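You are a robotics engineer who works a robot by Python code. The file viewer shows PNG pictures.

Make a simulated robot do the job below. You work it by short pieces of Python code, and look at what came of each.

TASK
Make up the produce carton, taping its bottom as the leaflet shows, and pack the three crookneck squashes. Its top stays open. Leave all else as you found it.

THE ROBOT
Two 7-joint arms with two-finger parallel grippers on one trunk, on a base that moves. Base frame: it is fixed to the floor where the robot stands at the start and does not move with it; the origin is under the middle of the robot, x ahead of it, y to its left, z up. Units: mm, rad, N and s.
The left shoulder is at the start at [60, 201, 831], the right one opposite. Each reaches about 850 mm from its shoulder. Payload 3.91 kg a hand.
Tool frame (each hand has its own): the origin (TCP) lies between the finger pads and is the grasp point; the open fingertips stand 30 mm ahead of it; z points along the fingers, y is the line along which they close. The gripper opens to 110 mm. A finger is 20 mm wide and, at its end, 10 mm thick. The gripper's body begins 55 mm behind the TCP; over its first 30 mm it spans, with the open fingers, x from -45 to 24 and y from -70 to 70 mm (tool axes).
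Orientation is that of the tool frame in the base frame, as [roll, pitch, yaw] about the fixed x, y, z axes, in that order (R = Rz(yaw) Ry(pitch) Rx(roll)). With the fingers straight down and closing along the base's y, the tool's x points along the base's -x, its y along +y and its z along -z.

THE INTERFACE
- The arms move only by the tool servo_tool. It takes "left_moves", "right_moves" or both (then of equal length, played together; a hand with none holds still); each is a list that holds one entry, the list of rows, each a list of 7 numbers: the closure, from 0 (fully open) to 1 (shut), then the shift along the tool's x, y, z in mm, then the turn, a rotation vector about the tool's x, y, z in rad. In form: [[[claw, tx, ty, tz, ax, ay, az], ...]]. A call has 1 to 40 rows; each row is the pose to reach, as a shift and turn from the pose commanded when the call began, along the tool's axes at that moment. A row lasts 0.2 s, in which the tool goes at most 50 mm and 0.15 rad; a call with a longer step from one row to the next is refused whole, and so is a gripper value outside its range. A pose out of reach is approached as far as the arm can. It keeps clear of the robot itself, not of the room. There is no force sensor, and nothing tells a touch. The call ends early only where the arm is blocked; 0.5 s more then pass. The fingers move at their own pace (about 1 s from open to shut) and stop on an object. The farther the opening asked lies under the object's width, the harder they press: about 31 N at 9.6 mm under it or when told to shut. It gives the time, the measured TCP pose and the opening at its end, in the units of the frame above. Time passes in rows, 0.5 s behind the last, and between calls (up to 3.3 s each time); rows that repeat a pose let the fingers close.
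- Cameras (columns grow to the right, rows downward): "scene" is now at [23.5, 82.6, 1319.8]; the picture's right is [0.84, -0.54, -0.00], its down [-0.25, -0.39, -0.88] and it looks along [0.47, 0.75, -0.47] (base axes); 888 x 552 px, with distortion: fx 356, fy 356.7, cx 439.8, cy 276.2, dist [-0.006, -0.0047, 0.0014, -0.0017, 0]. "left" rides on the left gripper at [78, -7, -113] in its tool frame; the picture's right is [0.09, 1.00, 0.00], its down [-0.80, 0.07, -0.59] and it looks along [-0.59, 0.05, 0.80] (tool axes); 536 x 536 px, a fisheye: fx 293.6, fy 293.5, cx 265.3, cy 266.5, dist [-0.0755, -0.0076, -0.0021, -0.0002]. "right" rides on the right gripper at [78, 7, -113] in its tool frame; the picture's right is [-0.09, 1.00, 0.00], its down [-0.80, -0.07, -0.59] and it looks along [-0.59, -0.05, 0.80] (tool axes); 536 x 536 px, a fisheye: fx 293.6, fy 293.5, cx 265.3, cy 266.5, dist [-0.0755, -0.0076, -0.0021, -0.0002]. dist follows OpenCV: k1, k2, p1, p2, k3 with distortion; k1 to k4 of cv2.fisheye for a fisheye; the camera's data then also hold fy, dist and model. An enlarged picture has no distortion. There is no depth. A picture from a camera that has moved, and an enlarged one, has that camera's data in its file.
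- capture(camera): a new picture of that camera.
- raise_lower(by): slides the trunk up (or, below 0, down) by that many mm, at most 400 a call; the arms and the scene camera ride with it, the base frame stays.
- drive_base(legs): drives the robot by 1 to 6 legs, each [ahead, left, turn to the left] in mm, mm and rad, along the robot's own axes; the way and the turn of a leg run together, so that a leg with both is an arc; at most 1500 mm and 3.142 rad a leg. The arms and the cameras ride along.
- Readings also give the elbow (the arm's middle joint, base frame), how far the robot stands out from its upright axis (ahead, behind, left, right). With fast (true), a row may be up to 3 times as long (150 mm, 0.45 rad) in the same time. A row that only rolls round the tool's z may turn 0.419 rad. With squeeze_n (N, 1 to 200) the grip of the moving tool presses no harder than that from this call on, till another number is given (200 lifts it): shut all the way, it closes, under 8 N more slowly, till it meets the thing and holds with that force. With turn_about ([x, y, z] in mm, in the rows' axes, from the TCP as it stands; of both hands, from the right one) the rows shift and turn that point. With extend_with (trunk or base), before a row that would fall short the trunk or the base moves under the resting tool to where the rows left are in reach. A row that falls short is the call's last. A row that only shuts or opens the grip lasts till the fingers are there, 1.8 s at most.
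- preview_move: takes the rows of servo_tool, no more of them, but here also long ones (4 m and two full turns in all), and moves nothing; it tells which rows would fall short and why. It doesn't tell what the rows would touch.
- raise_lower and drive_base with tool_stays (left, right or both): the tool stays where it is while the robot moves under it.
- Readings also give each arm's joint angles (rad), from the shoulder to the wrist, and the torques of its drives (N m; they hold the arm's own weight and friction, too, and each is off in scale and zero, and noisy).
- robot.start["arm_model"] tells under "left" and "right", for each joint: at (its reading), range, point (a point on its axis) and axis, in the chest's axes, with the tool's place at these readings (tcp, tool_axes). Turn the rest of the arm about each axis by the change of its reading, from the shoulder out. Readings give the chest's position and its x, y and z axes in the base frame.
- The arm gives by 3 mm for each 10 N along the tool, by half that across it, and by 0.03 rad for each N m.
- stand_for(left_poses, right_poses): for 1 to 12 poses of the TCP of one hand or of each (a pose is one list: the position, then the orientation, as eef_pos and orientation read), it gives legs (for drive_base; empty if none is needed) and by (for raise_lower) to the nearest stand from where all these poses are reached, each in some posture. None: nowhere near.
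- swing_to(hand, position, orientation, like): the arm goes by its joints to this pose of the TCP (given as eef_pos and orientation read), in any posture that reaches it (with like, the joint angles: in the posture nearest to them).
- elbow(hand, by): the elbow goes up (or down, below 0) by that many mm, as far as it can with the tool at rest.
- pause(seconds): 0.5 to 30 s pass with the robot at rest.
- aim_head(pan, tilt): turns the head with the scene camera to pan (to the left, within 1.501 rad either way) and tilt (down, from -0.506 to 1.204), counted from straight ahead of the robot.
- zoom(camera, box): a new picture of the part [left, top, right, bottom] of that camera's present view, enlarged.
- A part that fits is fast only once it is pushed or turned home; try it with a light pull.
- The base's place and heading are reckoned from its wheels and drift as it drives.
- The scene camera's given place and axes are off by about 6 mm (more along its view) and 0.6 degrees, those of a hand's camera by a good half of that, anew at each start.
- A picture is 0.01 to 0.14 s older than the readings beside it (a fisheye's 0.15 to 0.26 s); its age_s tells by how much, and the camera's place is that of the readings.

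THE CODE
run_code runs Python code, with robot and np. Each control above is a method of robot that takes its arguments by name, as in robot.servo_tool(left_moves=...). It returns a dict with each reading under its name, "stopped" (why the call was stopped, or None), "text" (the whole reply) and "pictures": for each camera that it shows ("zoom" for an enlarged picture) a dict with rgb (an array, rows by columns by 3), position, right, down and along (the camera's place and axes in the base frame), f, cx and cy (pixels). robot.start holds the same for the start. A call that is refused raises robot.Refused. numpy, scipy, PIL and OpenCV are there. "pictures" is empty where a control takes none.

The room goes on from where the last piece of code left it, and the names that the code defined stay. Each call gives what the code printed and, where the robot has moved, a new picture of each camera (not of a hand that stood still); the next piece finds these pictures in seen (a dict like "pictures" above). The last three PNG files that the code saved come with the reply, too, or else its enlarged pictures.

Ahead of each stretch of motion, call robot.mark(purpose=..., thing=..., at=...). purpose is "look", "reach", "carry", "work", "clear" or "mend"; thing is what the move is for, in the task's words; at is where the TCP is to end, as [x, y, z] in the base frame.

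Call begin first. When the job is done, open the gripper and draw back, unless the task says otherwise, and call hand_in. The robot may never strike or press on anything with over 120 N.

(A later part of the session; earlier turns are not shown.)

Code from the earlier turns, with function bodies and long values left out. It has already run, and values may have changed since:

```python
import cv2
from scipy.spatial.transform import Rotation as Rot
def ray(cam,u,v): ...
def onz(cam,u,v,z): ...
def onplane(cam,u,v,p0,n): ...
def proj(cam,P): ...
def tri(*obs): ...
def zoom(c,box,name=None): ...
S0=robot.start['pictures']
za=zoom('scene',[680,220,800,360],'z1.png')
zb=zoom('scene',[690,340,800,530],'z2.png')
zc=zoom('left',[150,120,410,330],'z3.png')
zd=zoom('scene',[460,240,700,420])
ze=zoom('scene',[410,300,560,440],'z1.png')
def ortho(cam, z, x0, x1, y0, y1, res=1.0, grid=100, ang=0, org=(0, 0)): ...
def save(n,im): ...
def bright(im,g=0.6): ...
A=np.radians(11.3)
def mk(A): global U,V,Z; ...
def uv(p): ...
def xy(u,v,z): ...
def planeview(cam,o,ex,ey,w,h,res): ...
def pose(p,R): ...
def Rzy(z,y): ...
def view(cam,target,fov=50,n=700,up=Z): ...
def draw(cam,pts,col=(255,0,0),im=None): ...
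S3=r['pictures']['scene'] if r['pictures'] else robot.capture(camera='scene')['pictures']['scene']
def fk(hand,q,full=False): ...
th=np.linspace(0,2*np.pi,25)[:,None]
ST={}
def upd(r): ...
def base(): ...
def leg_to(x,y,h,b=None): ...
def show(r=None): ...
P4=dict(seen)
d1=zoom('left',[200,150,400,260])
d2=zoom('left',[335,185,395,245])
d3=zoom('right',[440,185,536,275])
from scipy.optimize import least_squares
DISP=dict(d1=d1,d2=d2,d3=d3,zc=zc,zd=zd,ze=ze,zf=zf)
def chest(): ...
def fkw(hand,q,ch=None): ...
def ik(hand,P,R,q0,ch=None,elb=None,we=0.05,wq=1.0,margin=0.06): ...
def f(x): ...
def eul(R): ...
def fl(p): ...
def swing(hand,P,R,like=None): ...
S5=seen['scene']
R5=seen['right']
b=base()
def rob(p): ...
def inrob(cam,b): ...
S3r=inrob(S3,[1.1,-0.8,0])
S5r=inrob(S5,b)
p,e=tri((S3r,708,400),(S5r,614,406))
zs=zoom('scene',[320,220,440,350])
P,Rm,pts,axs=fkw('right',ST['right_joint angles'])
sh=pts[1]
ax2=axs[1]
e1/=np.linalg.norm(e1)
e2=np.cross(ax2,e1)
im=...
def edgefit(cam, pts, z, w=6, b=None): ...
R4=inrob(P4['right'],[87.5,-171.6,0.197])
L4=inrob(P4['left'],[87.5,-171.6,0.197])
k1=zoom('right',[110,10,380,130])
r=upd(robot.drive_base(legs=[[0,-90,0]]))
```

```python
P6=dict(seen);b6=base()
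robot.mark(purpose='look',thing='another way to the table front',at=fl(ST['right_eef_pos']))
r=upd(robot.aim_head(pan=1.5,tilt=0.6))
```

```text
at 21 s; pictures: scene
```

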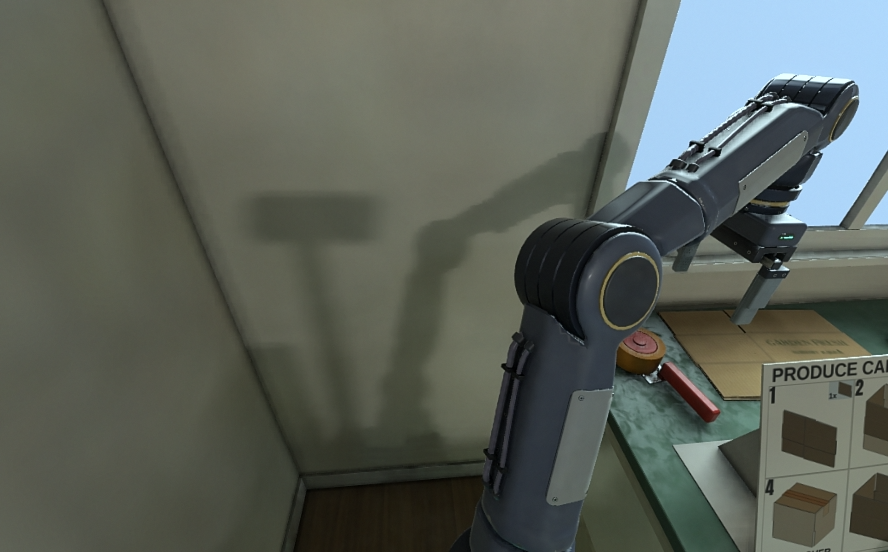

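```python
S6=seen['scene']
robot.mark(purpose='look',thing='leaflet and squashes',at=fl(ST['right_eef_pos']))
r=upd(robot.aim_head(pan=0.45,tilt=0.5))
S7=robot.capture(camera='scene')['pictures']['scene']
print({a:b for a,b in S7.items() if a!='rgb'})
def zoomat(c,P,half,name=None,cam=None,g=0.75):
    cam=robot.capture(camera=c)['pictures'][c] if cam is None else cam
    q=proj(cam,P)[0];H,W=cam['rgb'].shape[:2]
    hx=half*W/H
    x0=np.clip(q[0]-hx,0,W-2*hx);y0=np.clip(q[1]-half,0,H-2*half)
    z=zoom(c,[int(x0),int(y0),int(x0+2*hx),int(y0+2*half)])
    if name: save(name,bright(z['rgb'],g))
    return z
lf=zoomat('scene',xy(690,50,950),105,'z1.png',S7)
tr7=zoomat('scene',xy(1320,290,850),46,'z2.png',S7)
```

```text
{'position': array([ 152.1, -195.6, 1458.6]), 'right': array([ 0.603, -0.797, -0.   ]), 'down': array([-0.383, -0.29 , -0.877]), 'along': array([ 0.699,  0.529, -0.48 ]), 'f': 356.0, 'cx': 439.8, 'cy': 276.2, 'fy': 356.7, 'dist': array([-0.006, -0.005,  0.001, -0.002,  0.   ]), 'model': 'radial', 'age_s': 0.034}
at 23 s; pictures: scene, z1.png, z2.png
```

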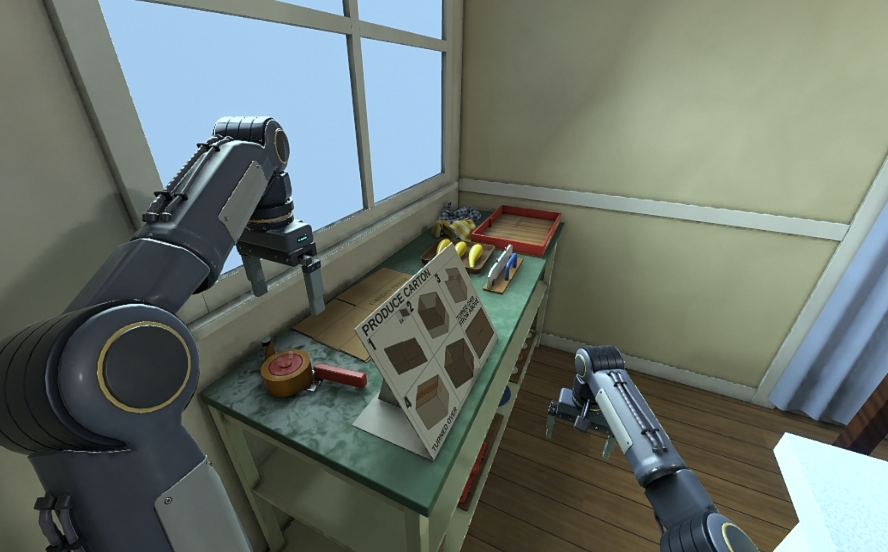

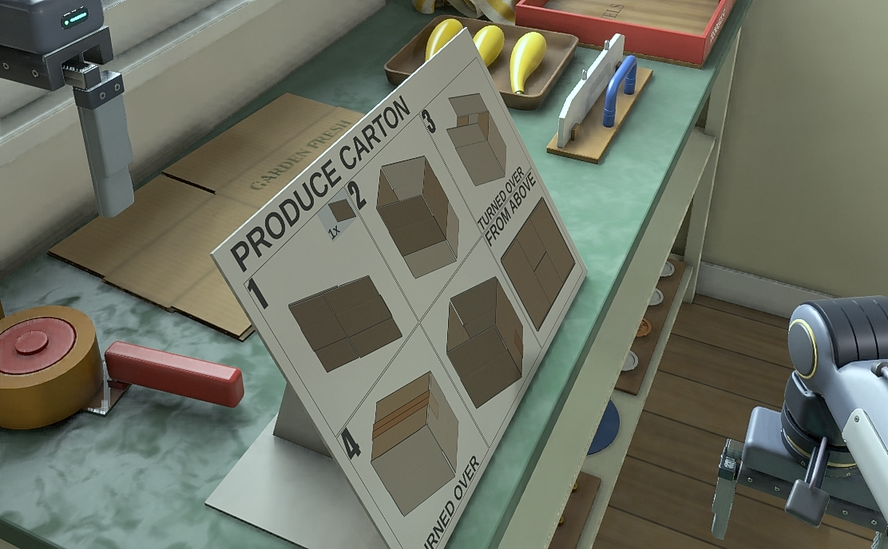

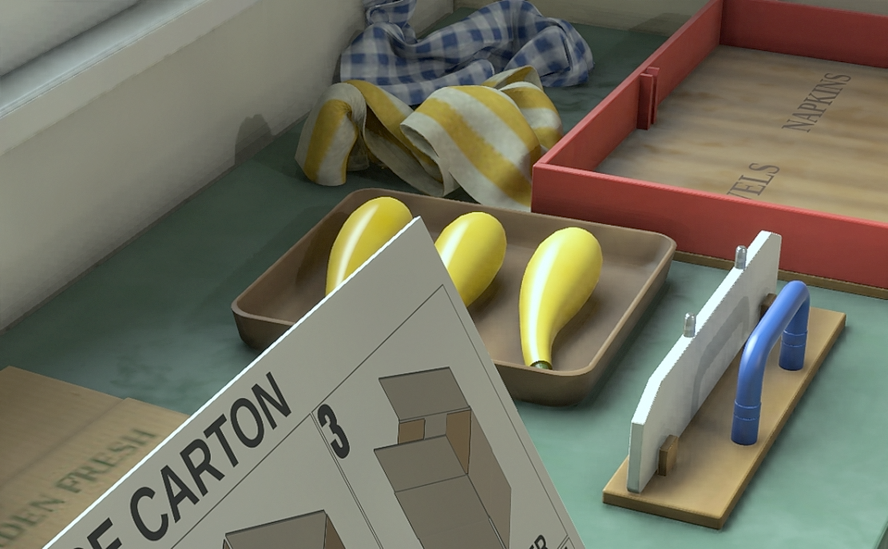

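```python
ex=U;tl=xy(494,127,1081);bl=xy(494,-22,822);ey=(bl-tl)/np.linalg.norm(bl-tl)
lf2=zoomat('scene',xy(640,50,950),112,None,S7)
save('z1.png',bright(planeview(lf2,tl-25*ex-20*ey,ex,ey,470,340,0.4),0.75))
def T(*o):
    p,e=tri(*o);return uv(p).round(1),e
print('neck3',T((tr7,541,365),(za,318,220)))
print('bulb3',T((tr7,567,262),(za,319,148)))
print('tray rim near-left',T((tr7,234,306),(za,21,140)))
print('leaflet top right',T((tr7,417,218),(za,470,43)))
print('leaflet top left',T((lf,212,252),(za,226,375)))
print('leaflet base corner',T((lf,206,503),(zb,33,293)))
print('carton corner',T((lf,288,93),(zd,463,61)), T((lf,48,252),(zd,186,208)))
for zz in (818,835,850): print(zz,[uv(onz(tr7,*p,zz)).round() for p in [(234,306),(580,378),(675,242),(360,189),(560,405),(245,343),(541,365)]])
save('z2.png',bright(np.hstack([ortho(tr7,848,1150,1550,0,500,1,50,A),ortho(za,848,1150,1550,0,500,1,50,A)]),0.75))
```

```text
neck3 (array([1257.6,  194.4,  833.3]), [0.0, 0.0])
bulb3 (array([1387.4,  225.4,  844.1]), [2.2, 2.2])
tray rim near-left (array([1231.3,  403.4,  841.4]), [1.5, 1.5])
leaflet top right (array([ 911.3,  130.6, 1081.7]), [0.3, 0.3])
leaflet top left (array([ 494.6,  127.7, 1082.4]), [0.6, 0.6])
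leaflet base corner (array([489.8, 167.4, 820.2]), [0.5, 0.5])
carton corner (array([1118.4,  506.1,  825.6]), [1.0, 1.0]) (array([681.6, 537.3, 819.4]), [1.7, 1.7])
818 [array([1277.,  429.,  818.]), array([1280.,  175.,  818.]), array([1515.,  188.,  818.]), array([1505.,  441.,  818.]), array([1239.,  174.,  818.]), array([1229.,  395.,  818.]), array([1286.,  205.,  818.])]
835 [array([1246.,  412.,  835.]), array([1249.,  165.,  835.]), array([1477.,  177.,  835.]), array([1468.,  423.,  835.]), array([1209.,  163.,  835.]), array([1200.,  379.,  835.]), array([1255.,  193.,  835.])]
850 [array([1218.,  397.,  850.]), array([1221.,  155.,  850.]), array([1444.,  167.,  850.]), array([1435.,  408.,  850.]), array([1183.,  154.,  850.]), array([1174.,  364.,  850.]), array([1227.,  183.,  850.])]
at 23 s; pictures: z1.png, z2.png
```

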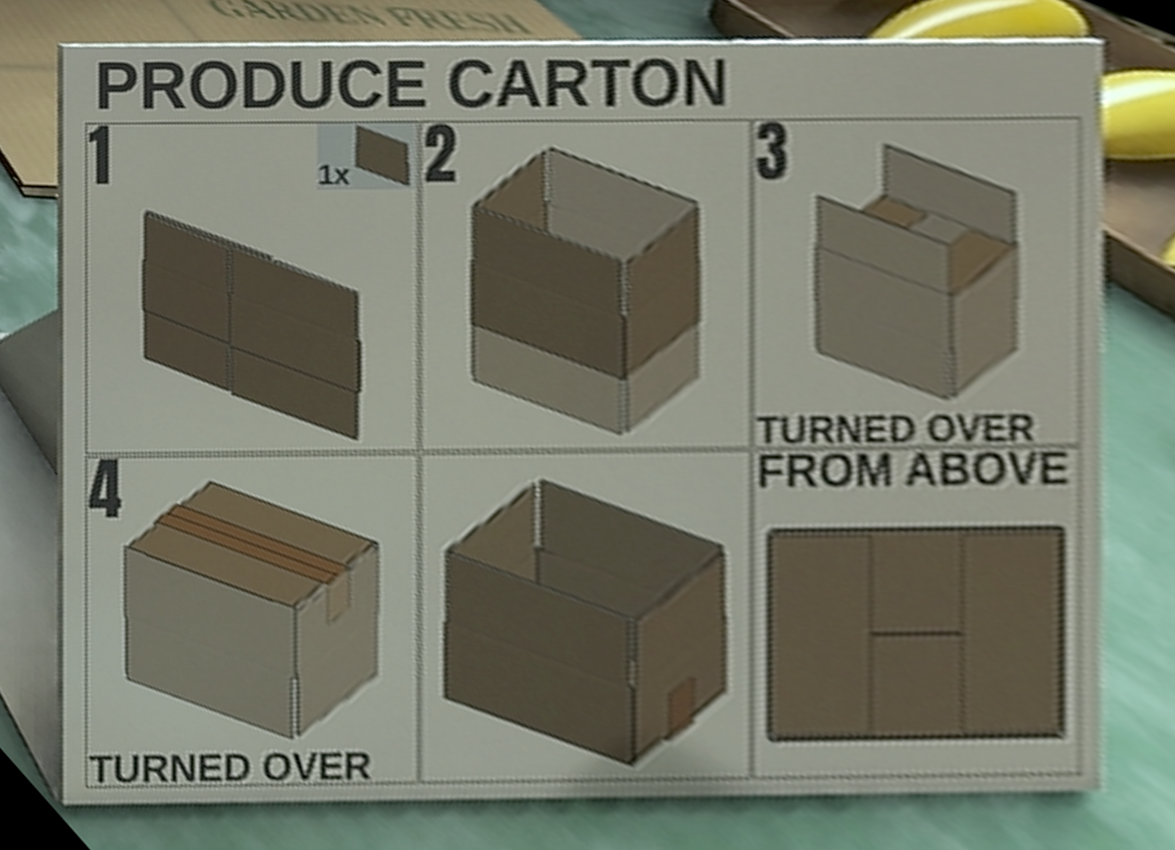

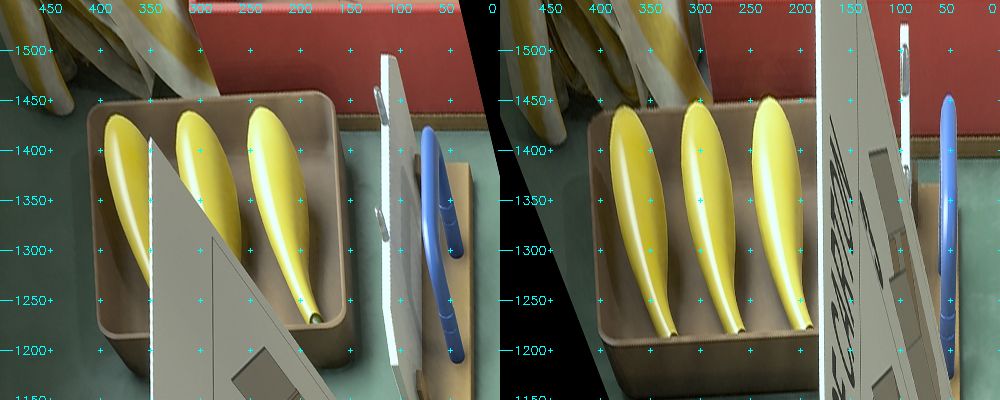

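```python
d4=zoomat('left',xy(565,400,850),55,None,P6['left'])
d5=zoomat('left',xy(575,510,850),24,None,P6['left'])
d7=zoomat('scene',xy(565,380,850),46,'z2.png',S7)
DISP.update(d4=d4,d5=d5,d7=d7)
print('hub',T((d1,302,283),(zc,242,283),(d3,313,302),(ze,546,171)))
print('roller top',T((d2,358,414),(d3,413,335),(ze,428,50)))
print('blade tip top',T((d2,320,320),(ze,423,78)))
print('blade root top',T((d2,278,358),(ze,443,77)))
print('plate corner',T((d1,187,241),(zc,140,256),(ze,662,334)))
save('z1.png',bright(np.vstack([np.hstack([ortho(c,869,480,640,180,560,0.7,50,A) for c in cs]) for cs in ((d1,d4),(d3,zc),(zd,d7))]),0.7))
save('z3.png',bright(np.hstack([d4['rgb'],d5['rgb']]),0.7))
```

```text
hub (array([528.5, 375.9, 881.8]), [6.8, 2.7, 1.9, 7.8])
roller top (array([571.8, 490. , 877.8]), [8.2, 2.3, 7.0])
blade tip top (array([555.3, 478.4, 868.3]), [7.4, 7.4])
blade root top (array([566.5, 472.6, 866.6]), [7.7, 7.7])
plate corner (array([531. , 302.3, 821.3]), [5.6, 1.7, 7.3])
at 23 s; pictures: z2.png, z1.png, z3.png
```

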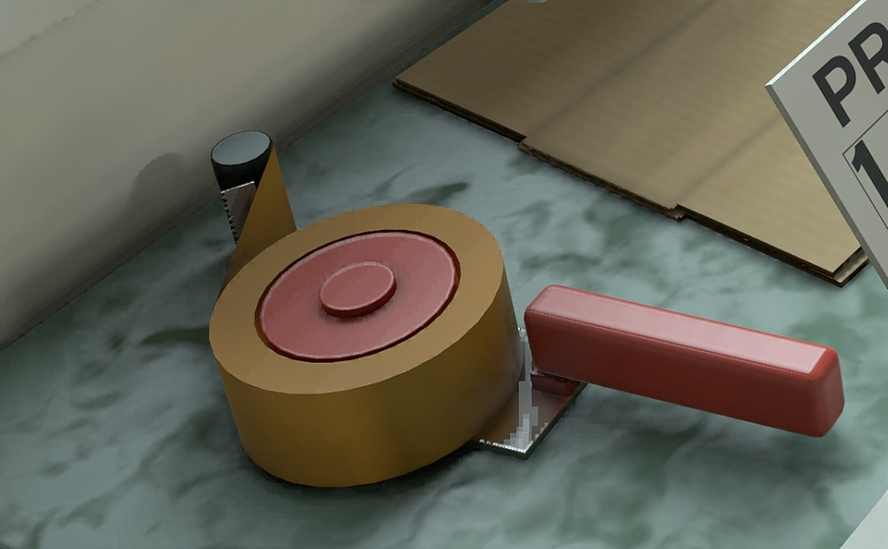

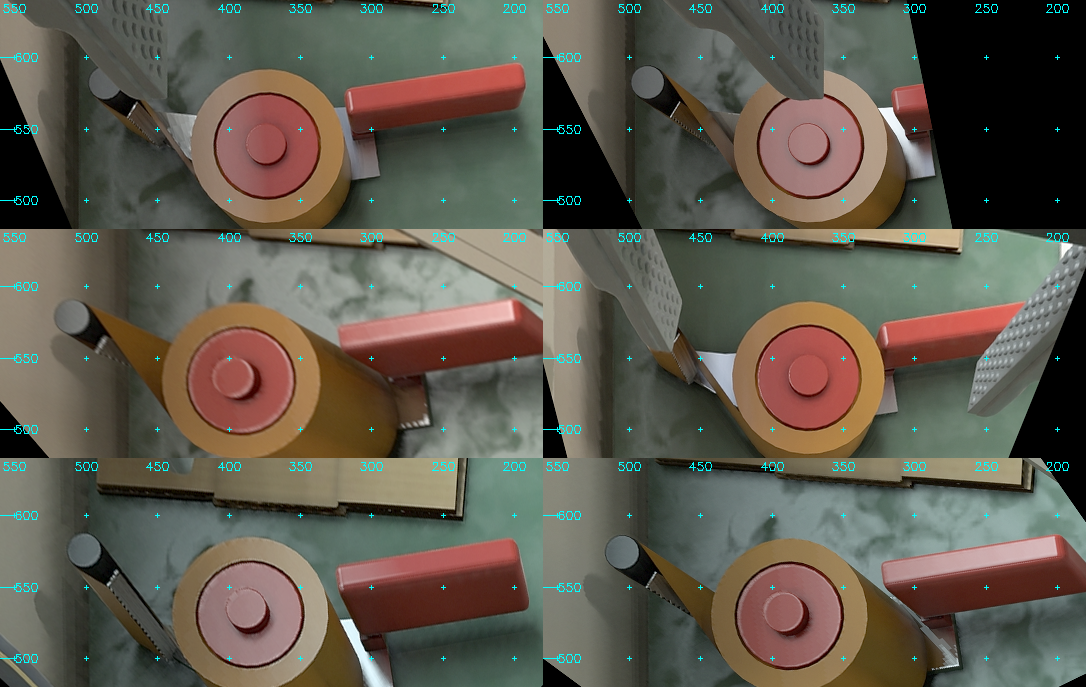

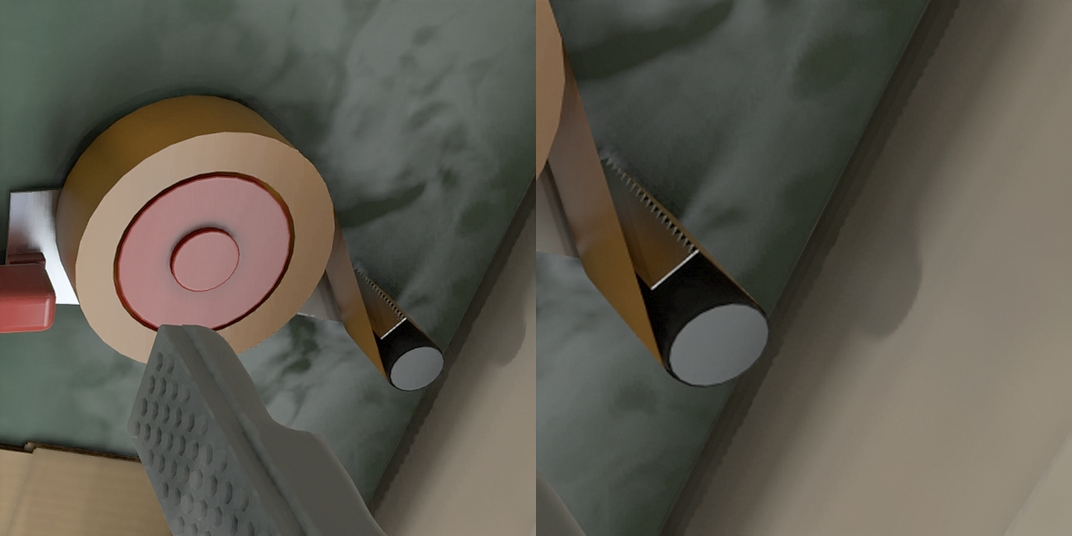

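```python
def vz_strip(cam,u,v0=400,v1=750,z0=780,z1=1250,res=0.8):
    im=planeview(cam,xy(u,v1,z1),-V,-Z,v1-v0,z1-z0,res)
    for v in range(v0,v1,50):
        for z in range(800,z1,50): cv2.drawMarker(im,(int((v1-v)/res),int((z1-z)/res)),(0,255,255),cv2.MARKER_CROSS,5,1)
        cv2.putText(im,str(v),(int((v1-v)/res)-12,12),0,0.4,(0,255,255),1)
    for z in range(800,z1,50): cv2.putText(im,str(z),(2,int((z1-z)/res)+4),0,0.4,(0,255,255),1)
    return im
save('z1.png',bright(np.hstack([vz_strip(c,1300) for c in (S0['scene'],S7)]),0.7))
save('z2.png',bright(np.hstack([vz_strip(c,520) for c in (S0['left'],P4['left'],P6['left'])]),0.7))
w1=zoomat('left',xy(430,540,950),90,'z3.png',P6['left'])
```

```text
at 23 s; pictures: z1.png, z2.png, z3.png
```

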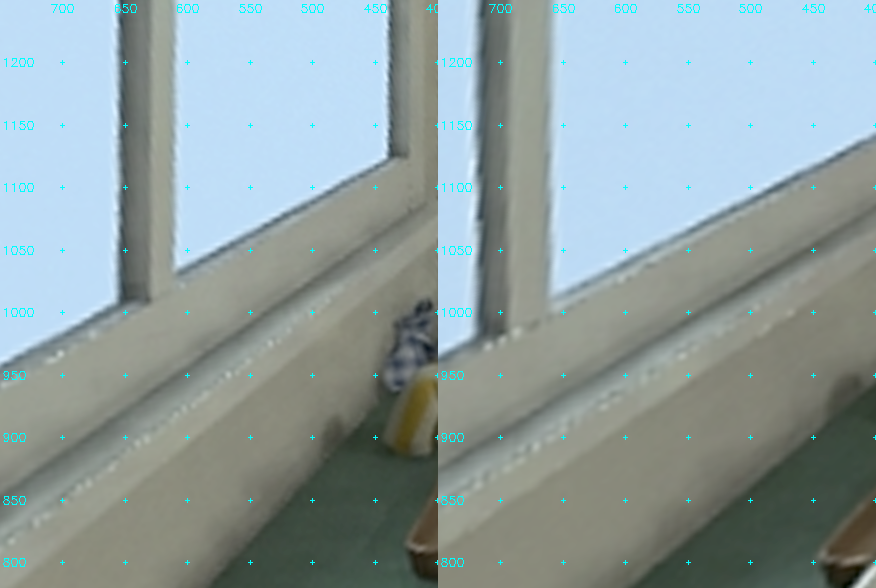

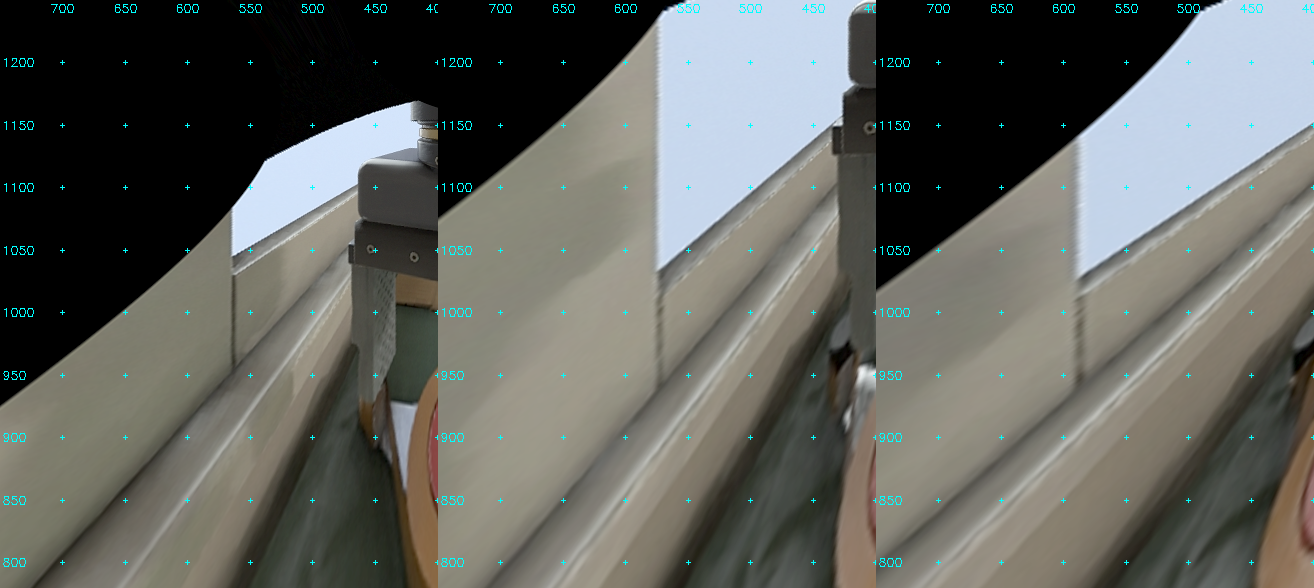

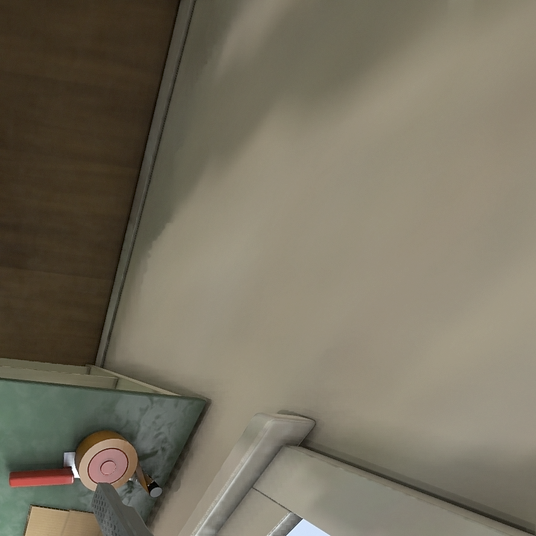

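```python
W2U=np.stack([U,V,Z])          # world -> table frame
def R_(z,y): return W2U.T@Rzy(z,y)   # tool rotation given in table-frame vectors
def X(u,v=None,z=None): return xy(*u) if v is None else xy(u,v,z)
def sdbox(p,lo,hi):
    c=(np.array(lo)+hi)/2;h=(np.array(hi)-lo)/2;q=np.abs(p-c)-h
    return np.linalg.norm(np.maximum(q,0),axis=-1)+np.minimum(q.max(-1),0)
def sdleaf(p):
    e=np.array([0,152,260.]);Ln=np.linalg.norm(e);e/=Ln;n=np.array([0,-e[2],e[1]])
    d=p-[0,-22,822];q=np.stack([p[...,0],d@e,d@n],-1)
    return sdbox(q,[494,0,-6],[912,Ln,0])
def sdsupp(p):
    # two triangular supports behind the board
    a=sdbox(p,[560,-20,818],[850,160,1000]); n=np.array([0,170,75.]);n/=np.linalg.norm(n)
    b=(p-[0,160,822])@n; c=(p-[0,-22,822])@np.array([0,-0.863,0.505])
    return np.maximum(np.maximum(a,b),c)
OBS=dict(wall=lambda p:535-p[...,1],sill=lambda p:sdbox(p,[390,505,925],[1950,600,975]),
 table=lambda p:sdbox(p,[410,-54,0],[1950,545,818]),leaf=sdleaf,supp=sdsupp,
 ctop=lambda p:sdbox(p,[-410,-1100,1040],[562,-490,1078]),cbody=lambda p:sdbox(p,[-410,-1100,0],[560,-548,1040]),
 back=lambda p:p[...,0]+400)
def handpts(hand,P,R,w=110):
    pts=[];rad=[]
    for sgn in(-1,1):
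        for zz in(25,5,-20,-45):
            for xx in(-5,5): pts.append([xx,sgn*(w/2+5),zz]);rad.append(5 if zz>-10 else 8)
    for xx in(-35,14):
        for yy in(-60,-20,20,60):
            for zz in(-65,-90): pts.append([xx,yy,zz]);rad.append(10)
    pts+= [[0,0,-120],[0,0,-150],[78,0,-113],[50,0,-130]];rad+=[42,42,28,20]
    return P+np.array(pts)@R.T,np.array(rad,float)
def armpts(hand,q,ch=None,w=110):
    P,R,pts,axs=fkw(hand,q,ch);sh,el,wr=pts[1],pts[3],pts[5]
    L=[sh,el,wr]+[sh+(el-sh)*s for s in(.2,.4,.6,.8)]+[el+(wr-el)*s for s in(.2,.35,.5,.65,.8)]
    r=[68,70,58]+[52]*4+[48]*5
    hp,hr=handpts(hand,P,R,w)
    return np.vstack([L,hp]),np.r_[r,hr]
NAMES=['sh','el','wr']+['ua']*4+['fa']*5+['fing']*16+['body']*16+['j7','j7','cam','cam']
def clear(hand,q,ch=None,w=110,skip=()):
    p,r=armpts(hand,q,ch,w);p=p@W2U.T;o={}
    for k,f in OBS.items():
        if k in skip: continue
        d=f(p)-r;i=d.argmin();o[k]=(int(d[i]),NAMES[i])
    return o
def worst(o,lim=60): return {k:v for k,v in o.items() if v[0]<lim}
def stand(u,v,hd,z):
    h=A+np.radians(hd);return X(u,v,z),Rot.from_euler('z',h).as_matrix()
def down(pitch=0,yaw=0,roll=0):
    # fingers down, pitched away (toward heading yaw), closing across that heading; roll about the fingers
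    return W2U.T@Rot.from_euler('z',np.radians(yaw)).as_matrix()@Rot.from_euler('y',-np.radians(pitch)).as_matrix()@np.diag([-1,1,-1.])@Rot.from_euler('z',np.radians(roll)).as_matrix()
def Q(h): return np.array(ST[h+'_joint angles'],float)
ch=stand(115,125,0,1110)
qL0=Q('left');qR0=np.array([-0.555,0.333,0.515,1.335,-0.337,1.819,1.038])
for nm,h,p,Rr,g in [('Lready','left',(600,300,1020),down(15),qL0),('Lpinch','left',(790,300,850),down(20),qL0),('Rready','right',(430,150,1130),down(10,25),qR0),('Rready2','right',(420,60,1150),down(10,20),qR0),('Rwork','right',(640,280,1080),down(20,35),qR0)]:
    q,e1,e2=ik(h,X(p),Rr,g,ch,wq=0.3);P,R,pts,_=fkw(h,q,ch);print(nm,q.round(2),round(e1,1),round(e2,3),'elb',uv(pts[3]).round(),worst(clear(h,q,ch),90))
```

```text
Lready [-0.22  0.46 -0.08  1.86 -0.56  0.69  0.52] 0.0 0.0 elb [ 319.  398. 1407.] {'wall': (66, 'el')}
Lpinch [-0.11  1.18 -0.21  1.12 -0.31  0.53  0.24] 0.0 0.0 elb [ 484.  338. 1244.] {'table': (1, 'fing'), 'supp': (75, 'fing')}
Rready [-0.43  0.36  0.55  1.9  -0.52  1.14  0.78] 0.0 0.0 elb [ 281. -139. 1425.] {'leaf': (44, 'fing')}
Rready2 [-0.37  0.07  0.4   2.02 -0.38  1.17  0.56] 0.0 0.0 elb [ 194. -185. 1430.] {}
Rwork [-0.48  0.98  0.45  1.17 -0.78  1.06  0.46] 0.0 0.0 elb [ 422.  -21. 1333.] {'leaf': (82, 'fing')}
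at 23 s; pictures: none, as the robot has not moved
```

```python
def cur(h): return np.array(ST[h+'_eef_pos'],float),Rot.from_euler('xyz',ST[h+'_orientation']).as_matrix()
robot.mark(purpose='reach',thing='produce carton',at=fl(X(438,285,1180)))
upd(robot.drive_base(legs=[[0,90,0]]))
qR,_,_=ik('right',X(420,60,1170),down(10,20),qR0,ch,wq=0.3)
qa=Q('right')
for s in np.linspace(0,1,9): print(round(s,2),worst(clear('right',qa+(qR-qa)*s),50),uv(fkw('right',qa+(qR-qa)*s)[0]).round())
show()
```

```text
0.0 {} [ 710. -191.  782.]
0.12 {} [ 707. -143.  897.]
0.25 {'ctop': (47, 'el')} [ 669. -106.  983.]
0.38 {} [ 614.  -89. 1035.]
0.5 {} [ 557.  -93. 1058.]
0.62 {'ctop': (44, 'ua')} [ 505. -117. 1062.]
0.75 {'ctop': (37, 'ua')} [ 456. -156. 1056.]
0.88 {'ctop': (29, 'ua')} [ 407. -200. 1045.]
1.0 {'ctop': (20, 'ua')} [ 358. -239. 1030.]
t 24.1 stopped None base [  79.7   -160.1      0.197] uv [  46.784 -172.613] chest 971.1 out [712.0, 287.0, 530.0, 287.0]
  left [ 438.2  285.4 1178.6] z [-0.002 -0.001 -1.   ] y [-0.002  1.    -0.001] w 109.9 elb [ 175.  157. 1276.] q [ 0.25  0.19 -0.07  0.89 -0.34  1.92 -0.45]
  right [ 709.9 -189.   781.8] z [-0.003 -0.004 -1.   ] y [-0.001  1.    -0.004] w 109.6 elb [ 448. -351.  940.] q [-0.04  1.68  1.68  0.54 -2.02  1.72  0.55]
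at 24 s; pictures: scene, right, left
```

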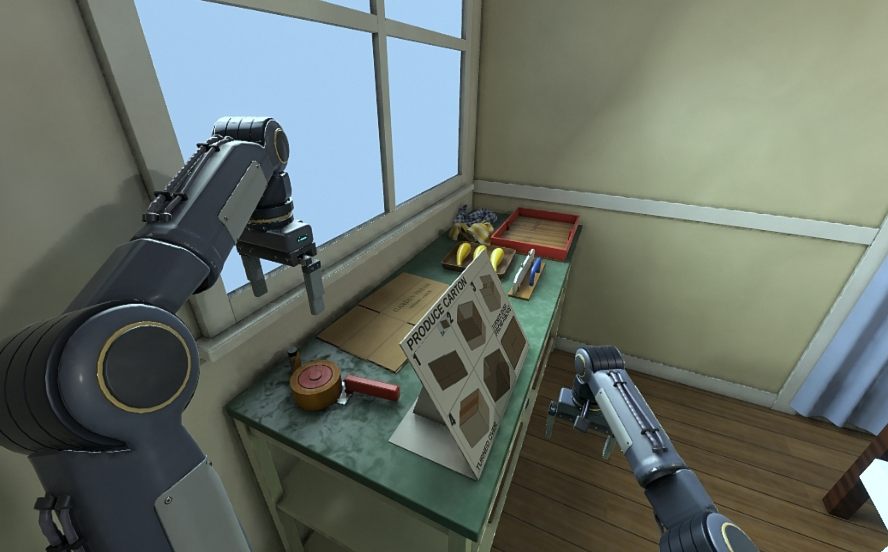

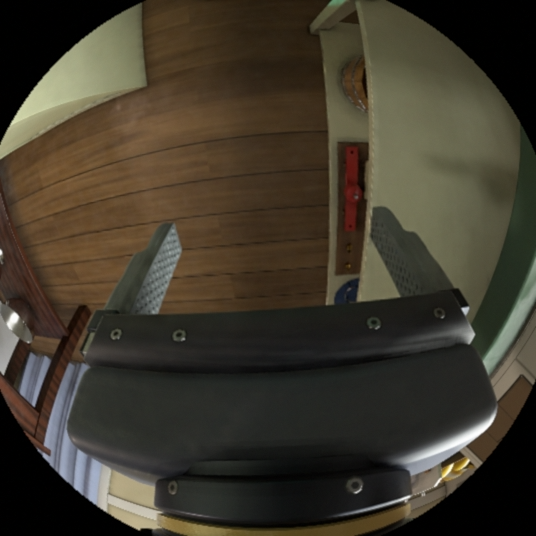

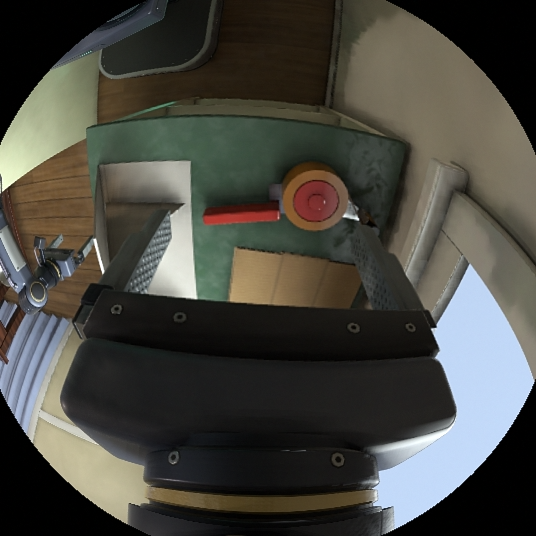

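```python
qR,e1,e2=ik('right',X(460,80,1190),down(10,20),[-0.7,0.35,0.5,1.8,-0.4,1.2,0.8],ch,wq=0.3);print(qR,e1,e2)
cl=[worst(clear('right',qa+(qR-qa)*s),50) for s in np.linspace(0,1,9)];print(cl)
assert all(v[0]>28 for c in cl for v in c.values())
p,Rr,_,_=fkw('right',qR)
robot.mark(purpose='reach',thing='produce carton',at=fl(X(460,80,1190)))
swing('right',p,Rr,qR);show()
upd(robot.raise_lower(by=139,tool_stays='left'));show()
p=X(110,125,0)
r=upd(robot.drive_base(legs=[leg_to(p[0],p[1],A)],tool_stays='left'));show()
print(worst(clear('left',Q('left')),90),worst(clear('right',Q('right')),90))
r=upd(robot.aim_head(pan=0.3,tilt=0.85))
```

```text
[-0.452  0.173  0.332  1.797 -0.392  1.292  0.534] 0.00016150902143886604 1.0639510176280946e-06
[{}, {'table': (48, 'fing')}, {}, {}, {}, {}, {'ctop': (45, 'ua')}, {'ctop': (37, 'ua')}, {'ctop': (28, 'ua')}]
Traceback (most recent call last):
  File "code35", line 4, in <module>
    assert all(v[0]>28 for c in cl for v in c.values())
           ~~~^^^^^^^^^^^^^^^^^^^^^^^^^^^^^^^^^^^^^^^^^
AssertionError
at 24 s; pictures: none, as the robot has not moved
```

```python
p,Rr,_,_=fkw('right',qR)
robot.mark(purpose='reach',thing='produce carton',at=fl(X(460,80,1190)))
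swing('right',p,Rr,qR);show()
assert not ST['stopped']
upd(robot.raise_lower(by=139,tool_stays='left'));show()
assert not ST['stopped']
p=X(110,125,0)
r=upd(robot.drive_base(legs=[leg_to(p[0],p[1],A)],tool_stays='left'));show()
print(worst(clear('left',Q('left')),90),worst(clear('right',Q('right')),90))
r=upd(robot.aim_head(pan=0.3,tilt=0.85))
```

```text
t 27.8 stopped None base [  79.8   -160.2      0.197] uv [  46.862 -172.731] chest 970.9 out [439.0, 287.0, 529.0, 368.0]
  left [ 439.1  283.9 1180.1] z [-0.002 -0.001 -1.   ] y [-0.     1.    -0.001] w 109.9 elb [ 175.  158. 1278.] q [ 0.24  0.2  -0.07  0.89 -0.34  1.92 -0.45]
  right [ 397.8 -220.9 1051.2] z [ 0.162  0.057 -0.985] y [-0.342  0.94  -0.002] w 109.6 elb [ 163. -468. 1290.] q [-0.4   0.17  0.39  1.8  -0.4   1.29  0.54]
t 30.4 stopped None base [  79.8   -160.2      0.197] uv [  46.862 -172.731] chest 1108.1 out [437.0, 287.0, 529.0, 365.0]
  left [ 438.   284.3 1178. ] z [-0.002 -0.001 -1.   ] y [-0.     1.    -0.001] w 109.9 elb [ 152.  155. 1416.] q [ 0.34  0.14 -0.1   1.39 -0.3   1.47 -0.43]
  right [ 399.1 -219.6 1188. ] z [ 0.161  0.058 -0.985] y [-0.346  0.938 -0.002] w 109.6 elb [ 159. -468. 1430.] q [-0.46  0.17  0.32  1.79 -0.39  1.3   0.52]
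t 37.2 stopped None base [ 85.7   139.7     0.197] uv [111.412 120.199] chest 1106.9 out [384.0, 287.0, 391.0, 366.0]
  left [ 435.6  284.1 1179.8] z [-0.002 -0.001 -1.   ] y [-0.     1.    -0.001] w 109.9 elb [ 170.  438. 1425.] q [-0.12 -0.01  0.35  1.88 -0.31  1.44  0.53]
  right [ 458.8   77.4 1190. ] z [ 0.161  0.058 -0.985] y [-0.346  0.938 -0.002] w 109.6 elb [ 224. -170. 1429.] q [-0.46  0.17  0.32  1.79 -0.39  1.3   0.52]
{'wall': (25, 'el')} {}
at 38 s; pictures: scene, right
```

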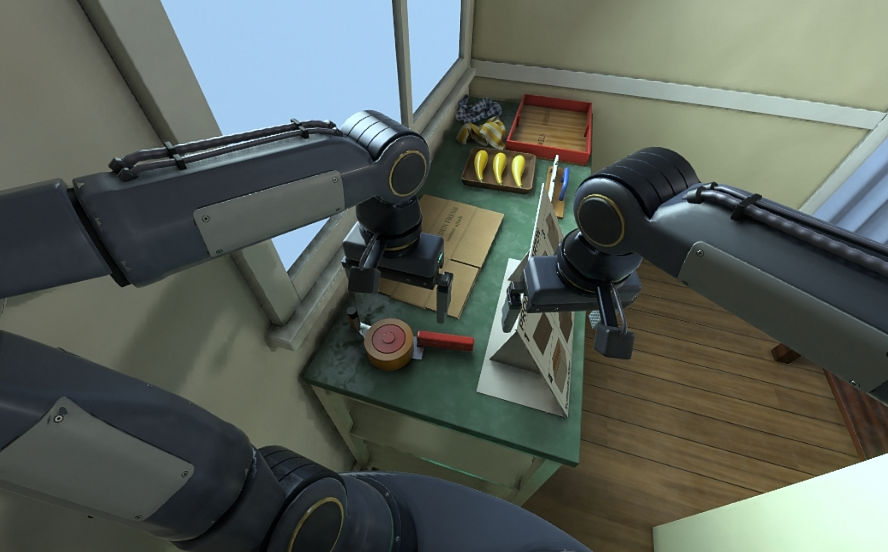

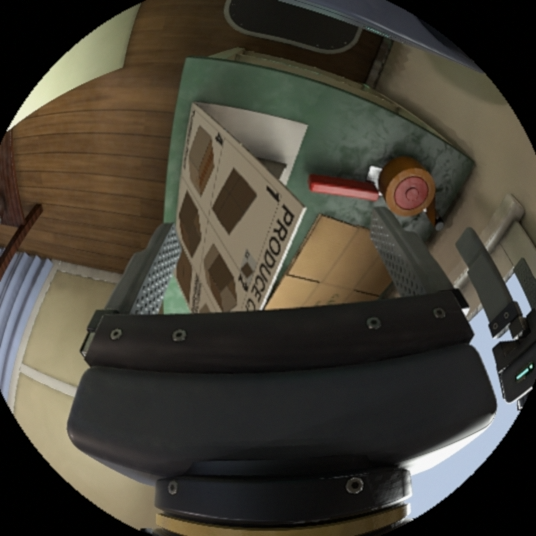

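```python
def cap(c): return robot.capture(camera=c)['pictures'][c]
P8={c:cap(c) for c in('scene','left','right')}
c1=zoomat('scene',X(780,260,825),46,'z1.png',P8['scene'])
c2=zoomat('right',X(780,260,825),45,'z2.png',P8['right'])
c3=zoomat('left',X(680,280,825),45,'z3.png',P8['left'])
```

```text
at 38 s; pictures: z1.png, z2.png, z3.png
```

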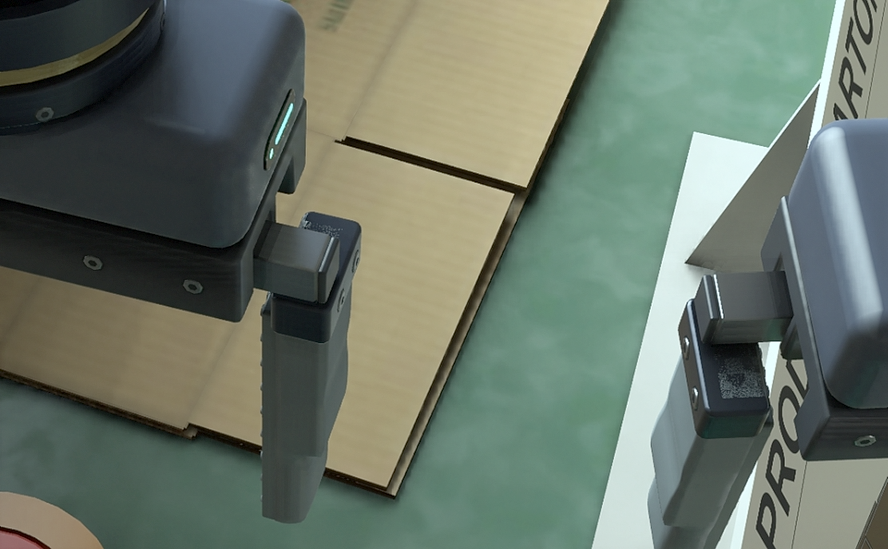

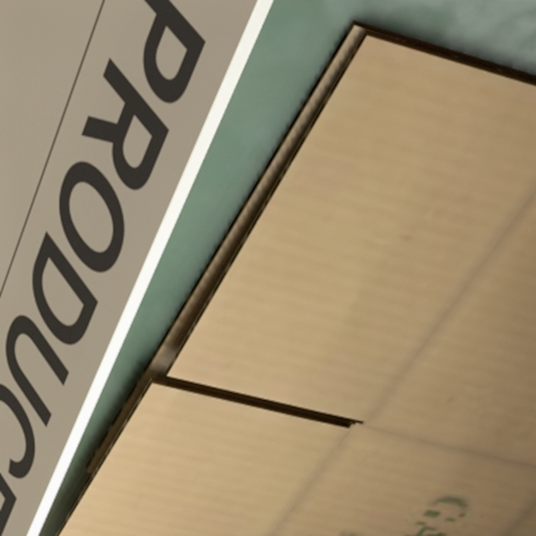

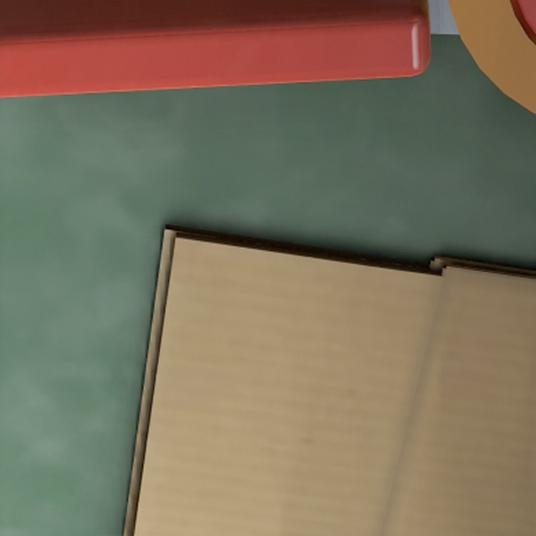

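```python
LM=dict(base=(490,168,821),cart=(655,251,821),hub=(532,376,882),tcorner=(410,-54,818),ltop=(494,128,1082),roller=(578,490,875),slit=(850,337,826),tback=(410,543,818))
def tiles(c,pts,half=14,cam=None,sz=200,g=0.75):
    cam=cap(c) if cam is None else cam;out=[];cams=[]
    for P in pts:
        z=zoomat(c,P,half if c=='scene' else half,None,cam)
        v=view(z,P,fov=2*np.degrees(np.arctan(half/cam['f']))*0.9,n=sz,up=U)
        im=bright(v['rgb'],g).copy()
        for k in range(0,sz,20):
            cv2.line(im,(k,0),(k,4 if k%100 else 9),(0,255,255),1);cv2.line(im,(0,k),(4 if k%100 else 9,k),(0,255,255),1)
        out.append(im);cams.append(v)
    return np.hstack(out),cams
names=['base','cart','hub','roller','ltop','tcorner']
TL={}
rows=[]
for c in('scene','left','right'):
    im,cs=tiles(c,[X(LM[n]) for n in names],cam=P8[c]);rows.append(im);TL[c]=cs
save('z1.png',np.vstack(rows))
```

```text
at 38 s; pictures: z1.png
```

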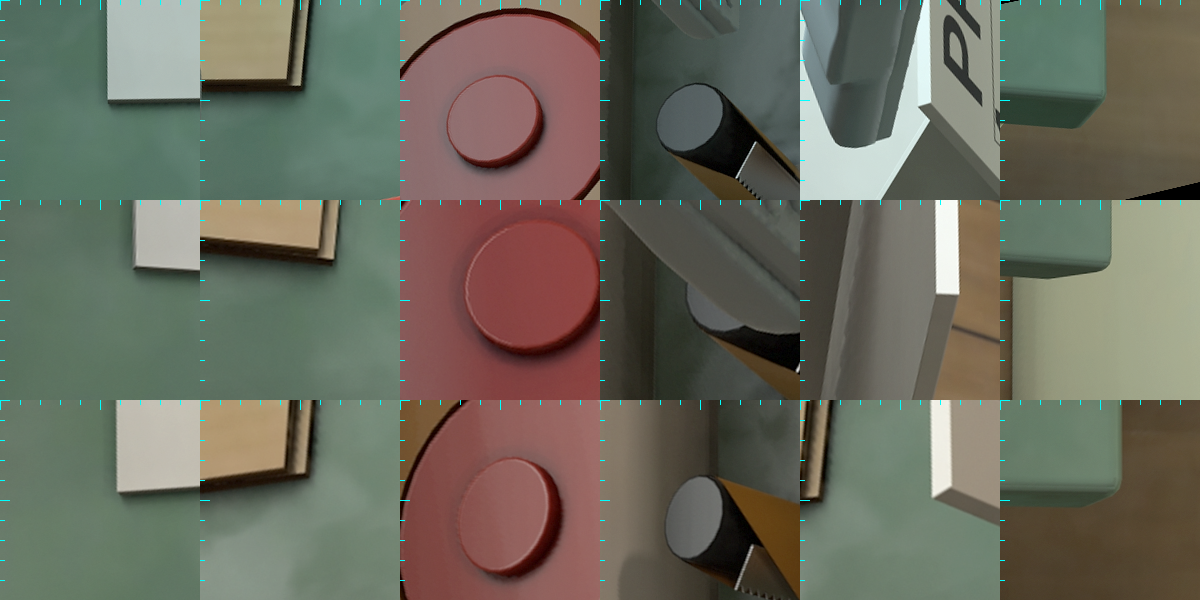

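```python
OBSV=[]
CAL={c:np.zeros(6) for c in('scene','left','right')}
def axes(cam): return np.stack([cam['right'],cam['down'],cam['along']],1).astype(float)
def addobs(c,phys,view_,name,px,py,sig=1.0):
    o,d=ray(view_,px,py);M=axes(phys);OBSV.append((c,np.array(phys['position'],float),M,M.T@d,name,sig))
def fix(c,cam):
    if cam.get('fixed'): return cam
    M=axes(cam);x=CAL[c];M2=M@Rot.from_rotvec(x[3:]).as_matrix();o=dict(cam)
    o['position']=np.array(cam['position'],float)+M@x[:3];o['right'],o['down'],o['along']=M2.T;o['fixed']=True;return o
PRI={}
def BA(verbose=True):
    nm=sorted({o[4] for o in OBSV});cs=list(CAL)
    L0=[]
    for n in nm:
        Aa=np.eye(3)*1e-9;bb=np.zeros(3)
        for c,p,M,d,k,s in OBSV:
            if k==n: w=M@d;Pm=np.eye(3)-np.outer(w,w);Aa+=Pm;bb+=Pm@p
        L0.append(np.linalg.solve(Aa,bb))
    def f(x,raw=False):
        e=[];C={c:x[6*i:6*i+6] for i,c in enumerate(cs)};L=x[18:].reshape(-1,3)
        for c,p,M,d,k,s in OBSV:
            o=p+M@C[c][:3];w=M@Rot.from_rotvec(C[c][3:]).apply(d);dd=L[nm.index(k)]-o
            e.append((dd-w*(dd@w))/(1 if raw else s*(0.7+np.linalg.norm(dd)*0.0012)))
        if raw: return np.linalg.norm(e,axis=1)
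        for c in cs:
            k=1 if c=='scene' else 0.55
            e.append(C[c][:3]/(np.array([4,4,7])*k));e.append(C[c][3:]/(0.008*k))
        for n,(zz,s) in PRI.items():
            if n in nm: e.append([(L[nm.index(n)][2]-zz)/s])
        return np.concatenate(e)
    s=least_squares(f,np.r_[np.zeros(18),np.ravel(L0)],x_scale=np.r_[np.tile([1,1,1,.002,.002,.002],3),np.ones(3*len(nm))])
    for i,c in enumerate(cs): CAL[c]=s.x[6*i:6*i+6]
    L=dict(zip(nm,s.x[18:].reshape(-1,3)))
    if verbose:
        for c in cs: print(c,CAL[c][:3].round(1),np.degrees(CAL[c][3:]).round(2))
        for n in nm: print(n,uv(L[n]).round(1))
        print('res',f(s.x,True).round(1))
    return L
D=dict(scene=dict(base=(108,99),cart=(101,86),hub=(94,119),roller=(90,117),ltop=(119,106),tcorner=(103,93)),
 left=dict(base=(134,66),cart=(133,59),hub=(133,85),ltop=(136,93),tcorner=(109,59)),
 right=dict(base=(118,91),cart=(106,73),hub=(104,114),roller=(94,117),ltop=(132,97),tcorner=(119,83)))
for c in D:
    for n,p in D[c].items(): addobs(c,P8[c],TL[c][names.index(n)],n,*p,sig=2 if n=='tcorner' else 1)
L=BA()
```

```text
scene [ 0.4 -0.   6. ] [ 0.09  0.36 -0.05]
left [ 0.9 -0.6 -4.1] [ 0.13  0.1  -0.01]
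right [-1.   0.3  2.2] [-0.09 -0.07  0.02]
base [493.3 162.  825. ]
cart [659.6 244.8 828.5]
hub [529.8 371.  884.8]
ltop [ 494.2  122.4 1083.5]
roller [573.4 484.3 880.9]
tcorner [416.7 -58.3 816.8]
res [0.3 0.2 1.1 0.3 0.7 0.6 0.3 0.3 0.7 0.3 0.4 0.2 0.3 0.2 0.3 0.2 0.6]
at 38 s; pictures: none, as the robot has not moved
```

```python
TZ=822
e={c:fix(c,zoomat(c,X(555,330,855),h,None,P8[c])) for c,h in(('scene',50),('left',120),('right',85))}
save('z1.png',bright(np.vstack([np.hstack([ortho(e[c],zz,470,620,170,530,0.66,50,A) for c in cs]) for zz,cs in((870,('scene','left')),(870,('right','left')),(825,('scene','left')))]),0.7))
f8={c:fix(c,P8[c]) for c in P8}
save('z2.png',bright(np.hstack([ortho(f8[c],TZ,380,700,-100,300,0.8,50,A) for c in('scene','right')]),0.7))
save('z3.png',bright(e['scene']['rgb'],0.7))
```

```text
at 38 s; pictures: z1.png, z2.png, z3.png
```

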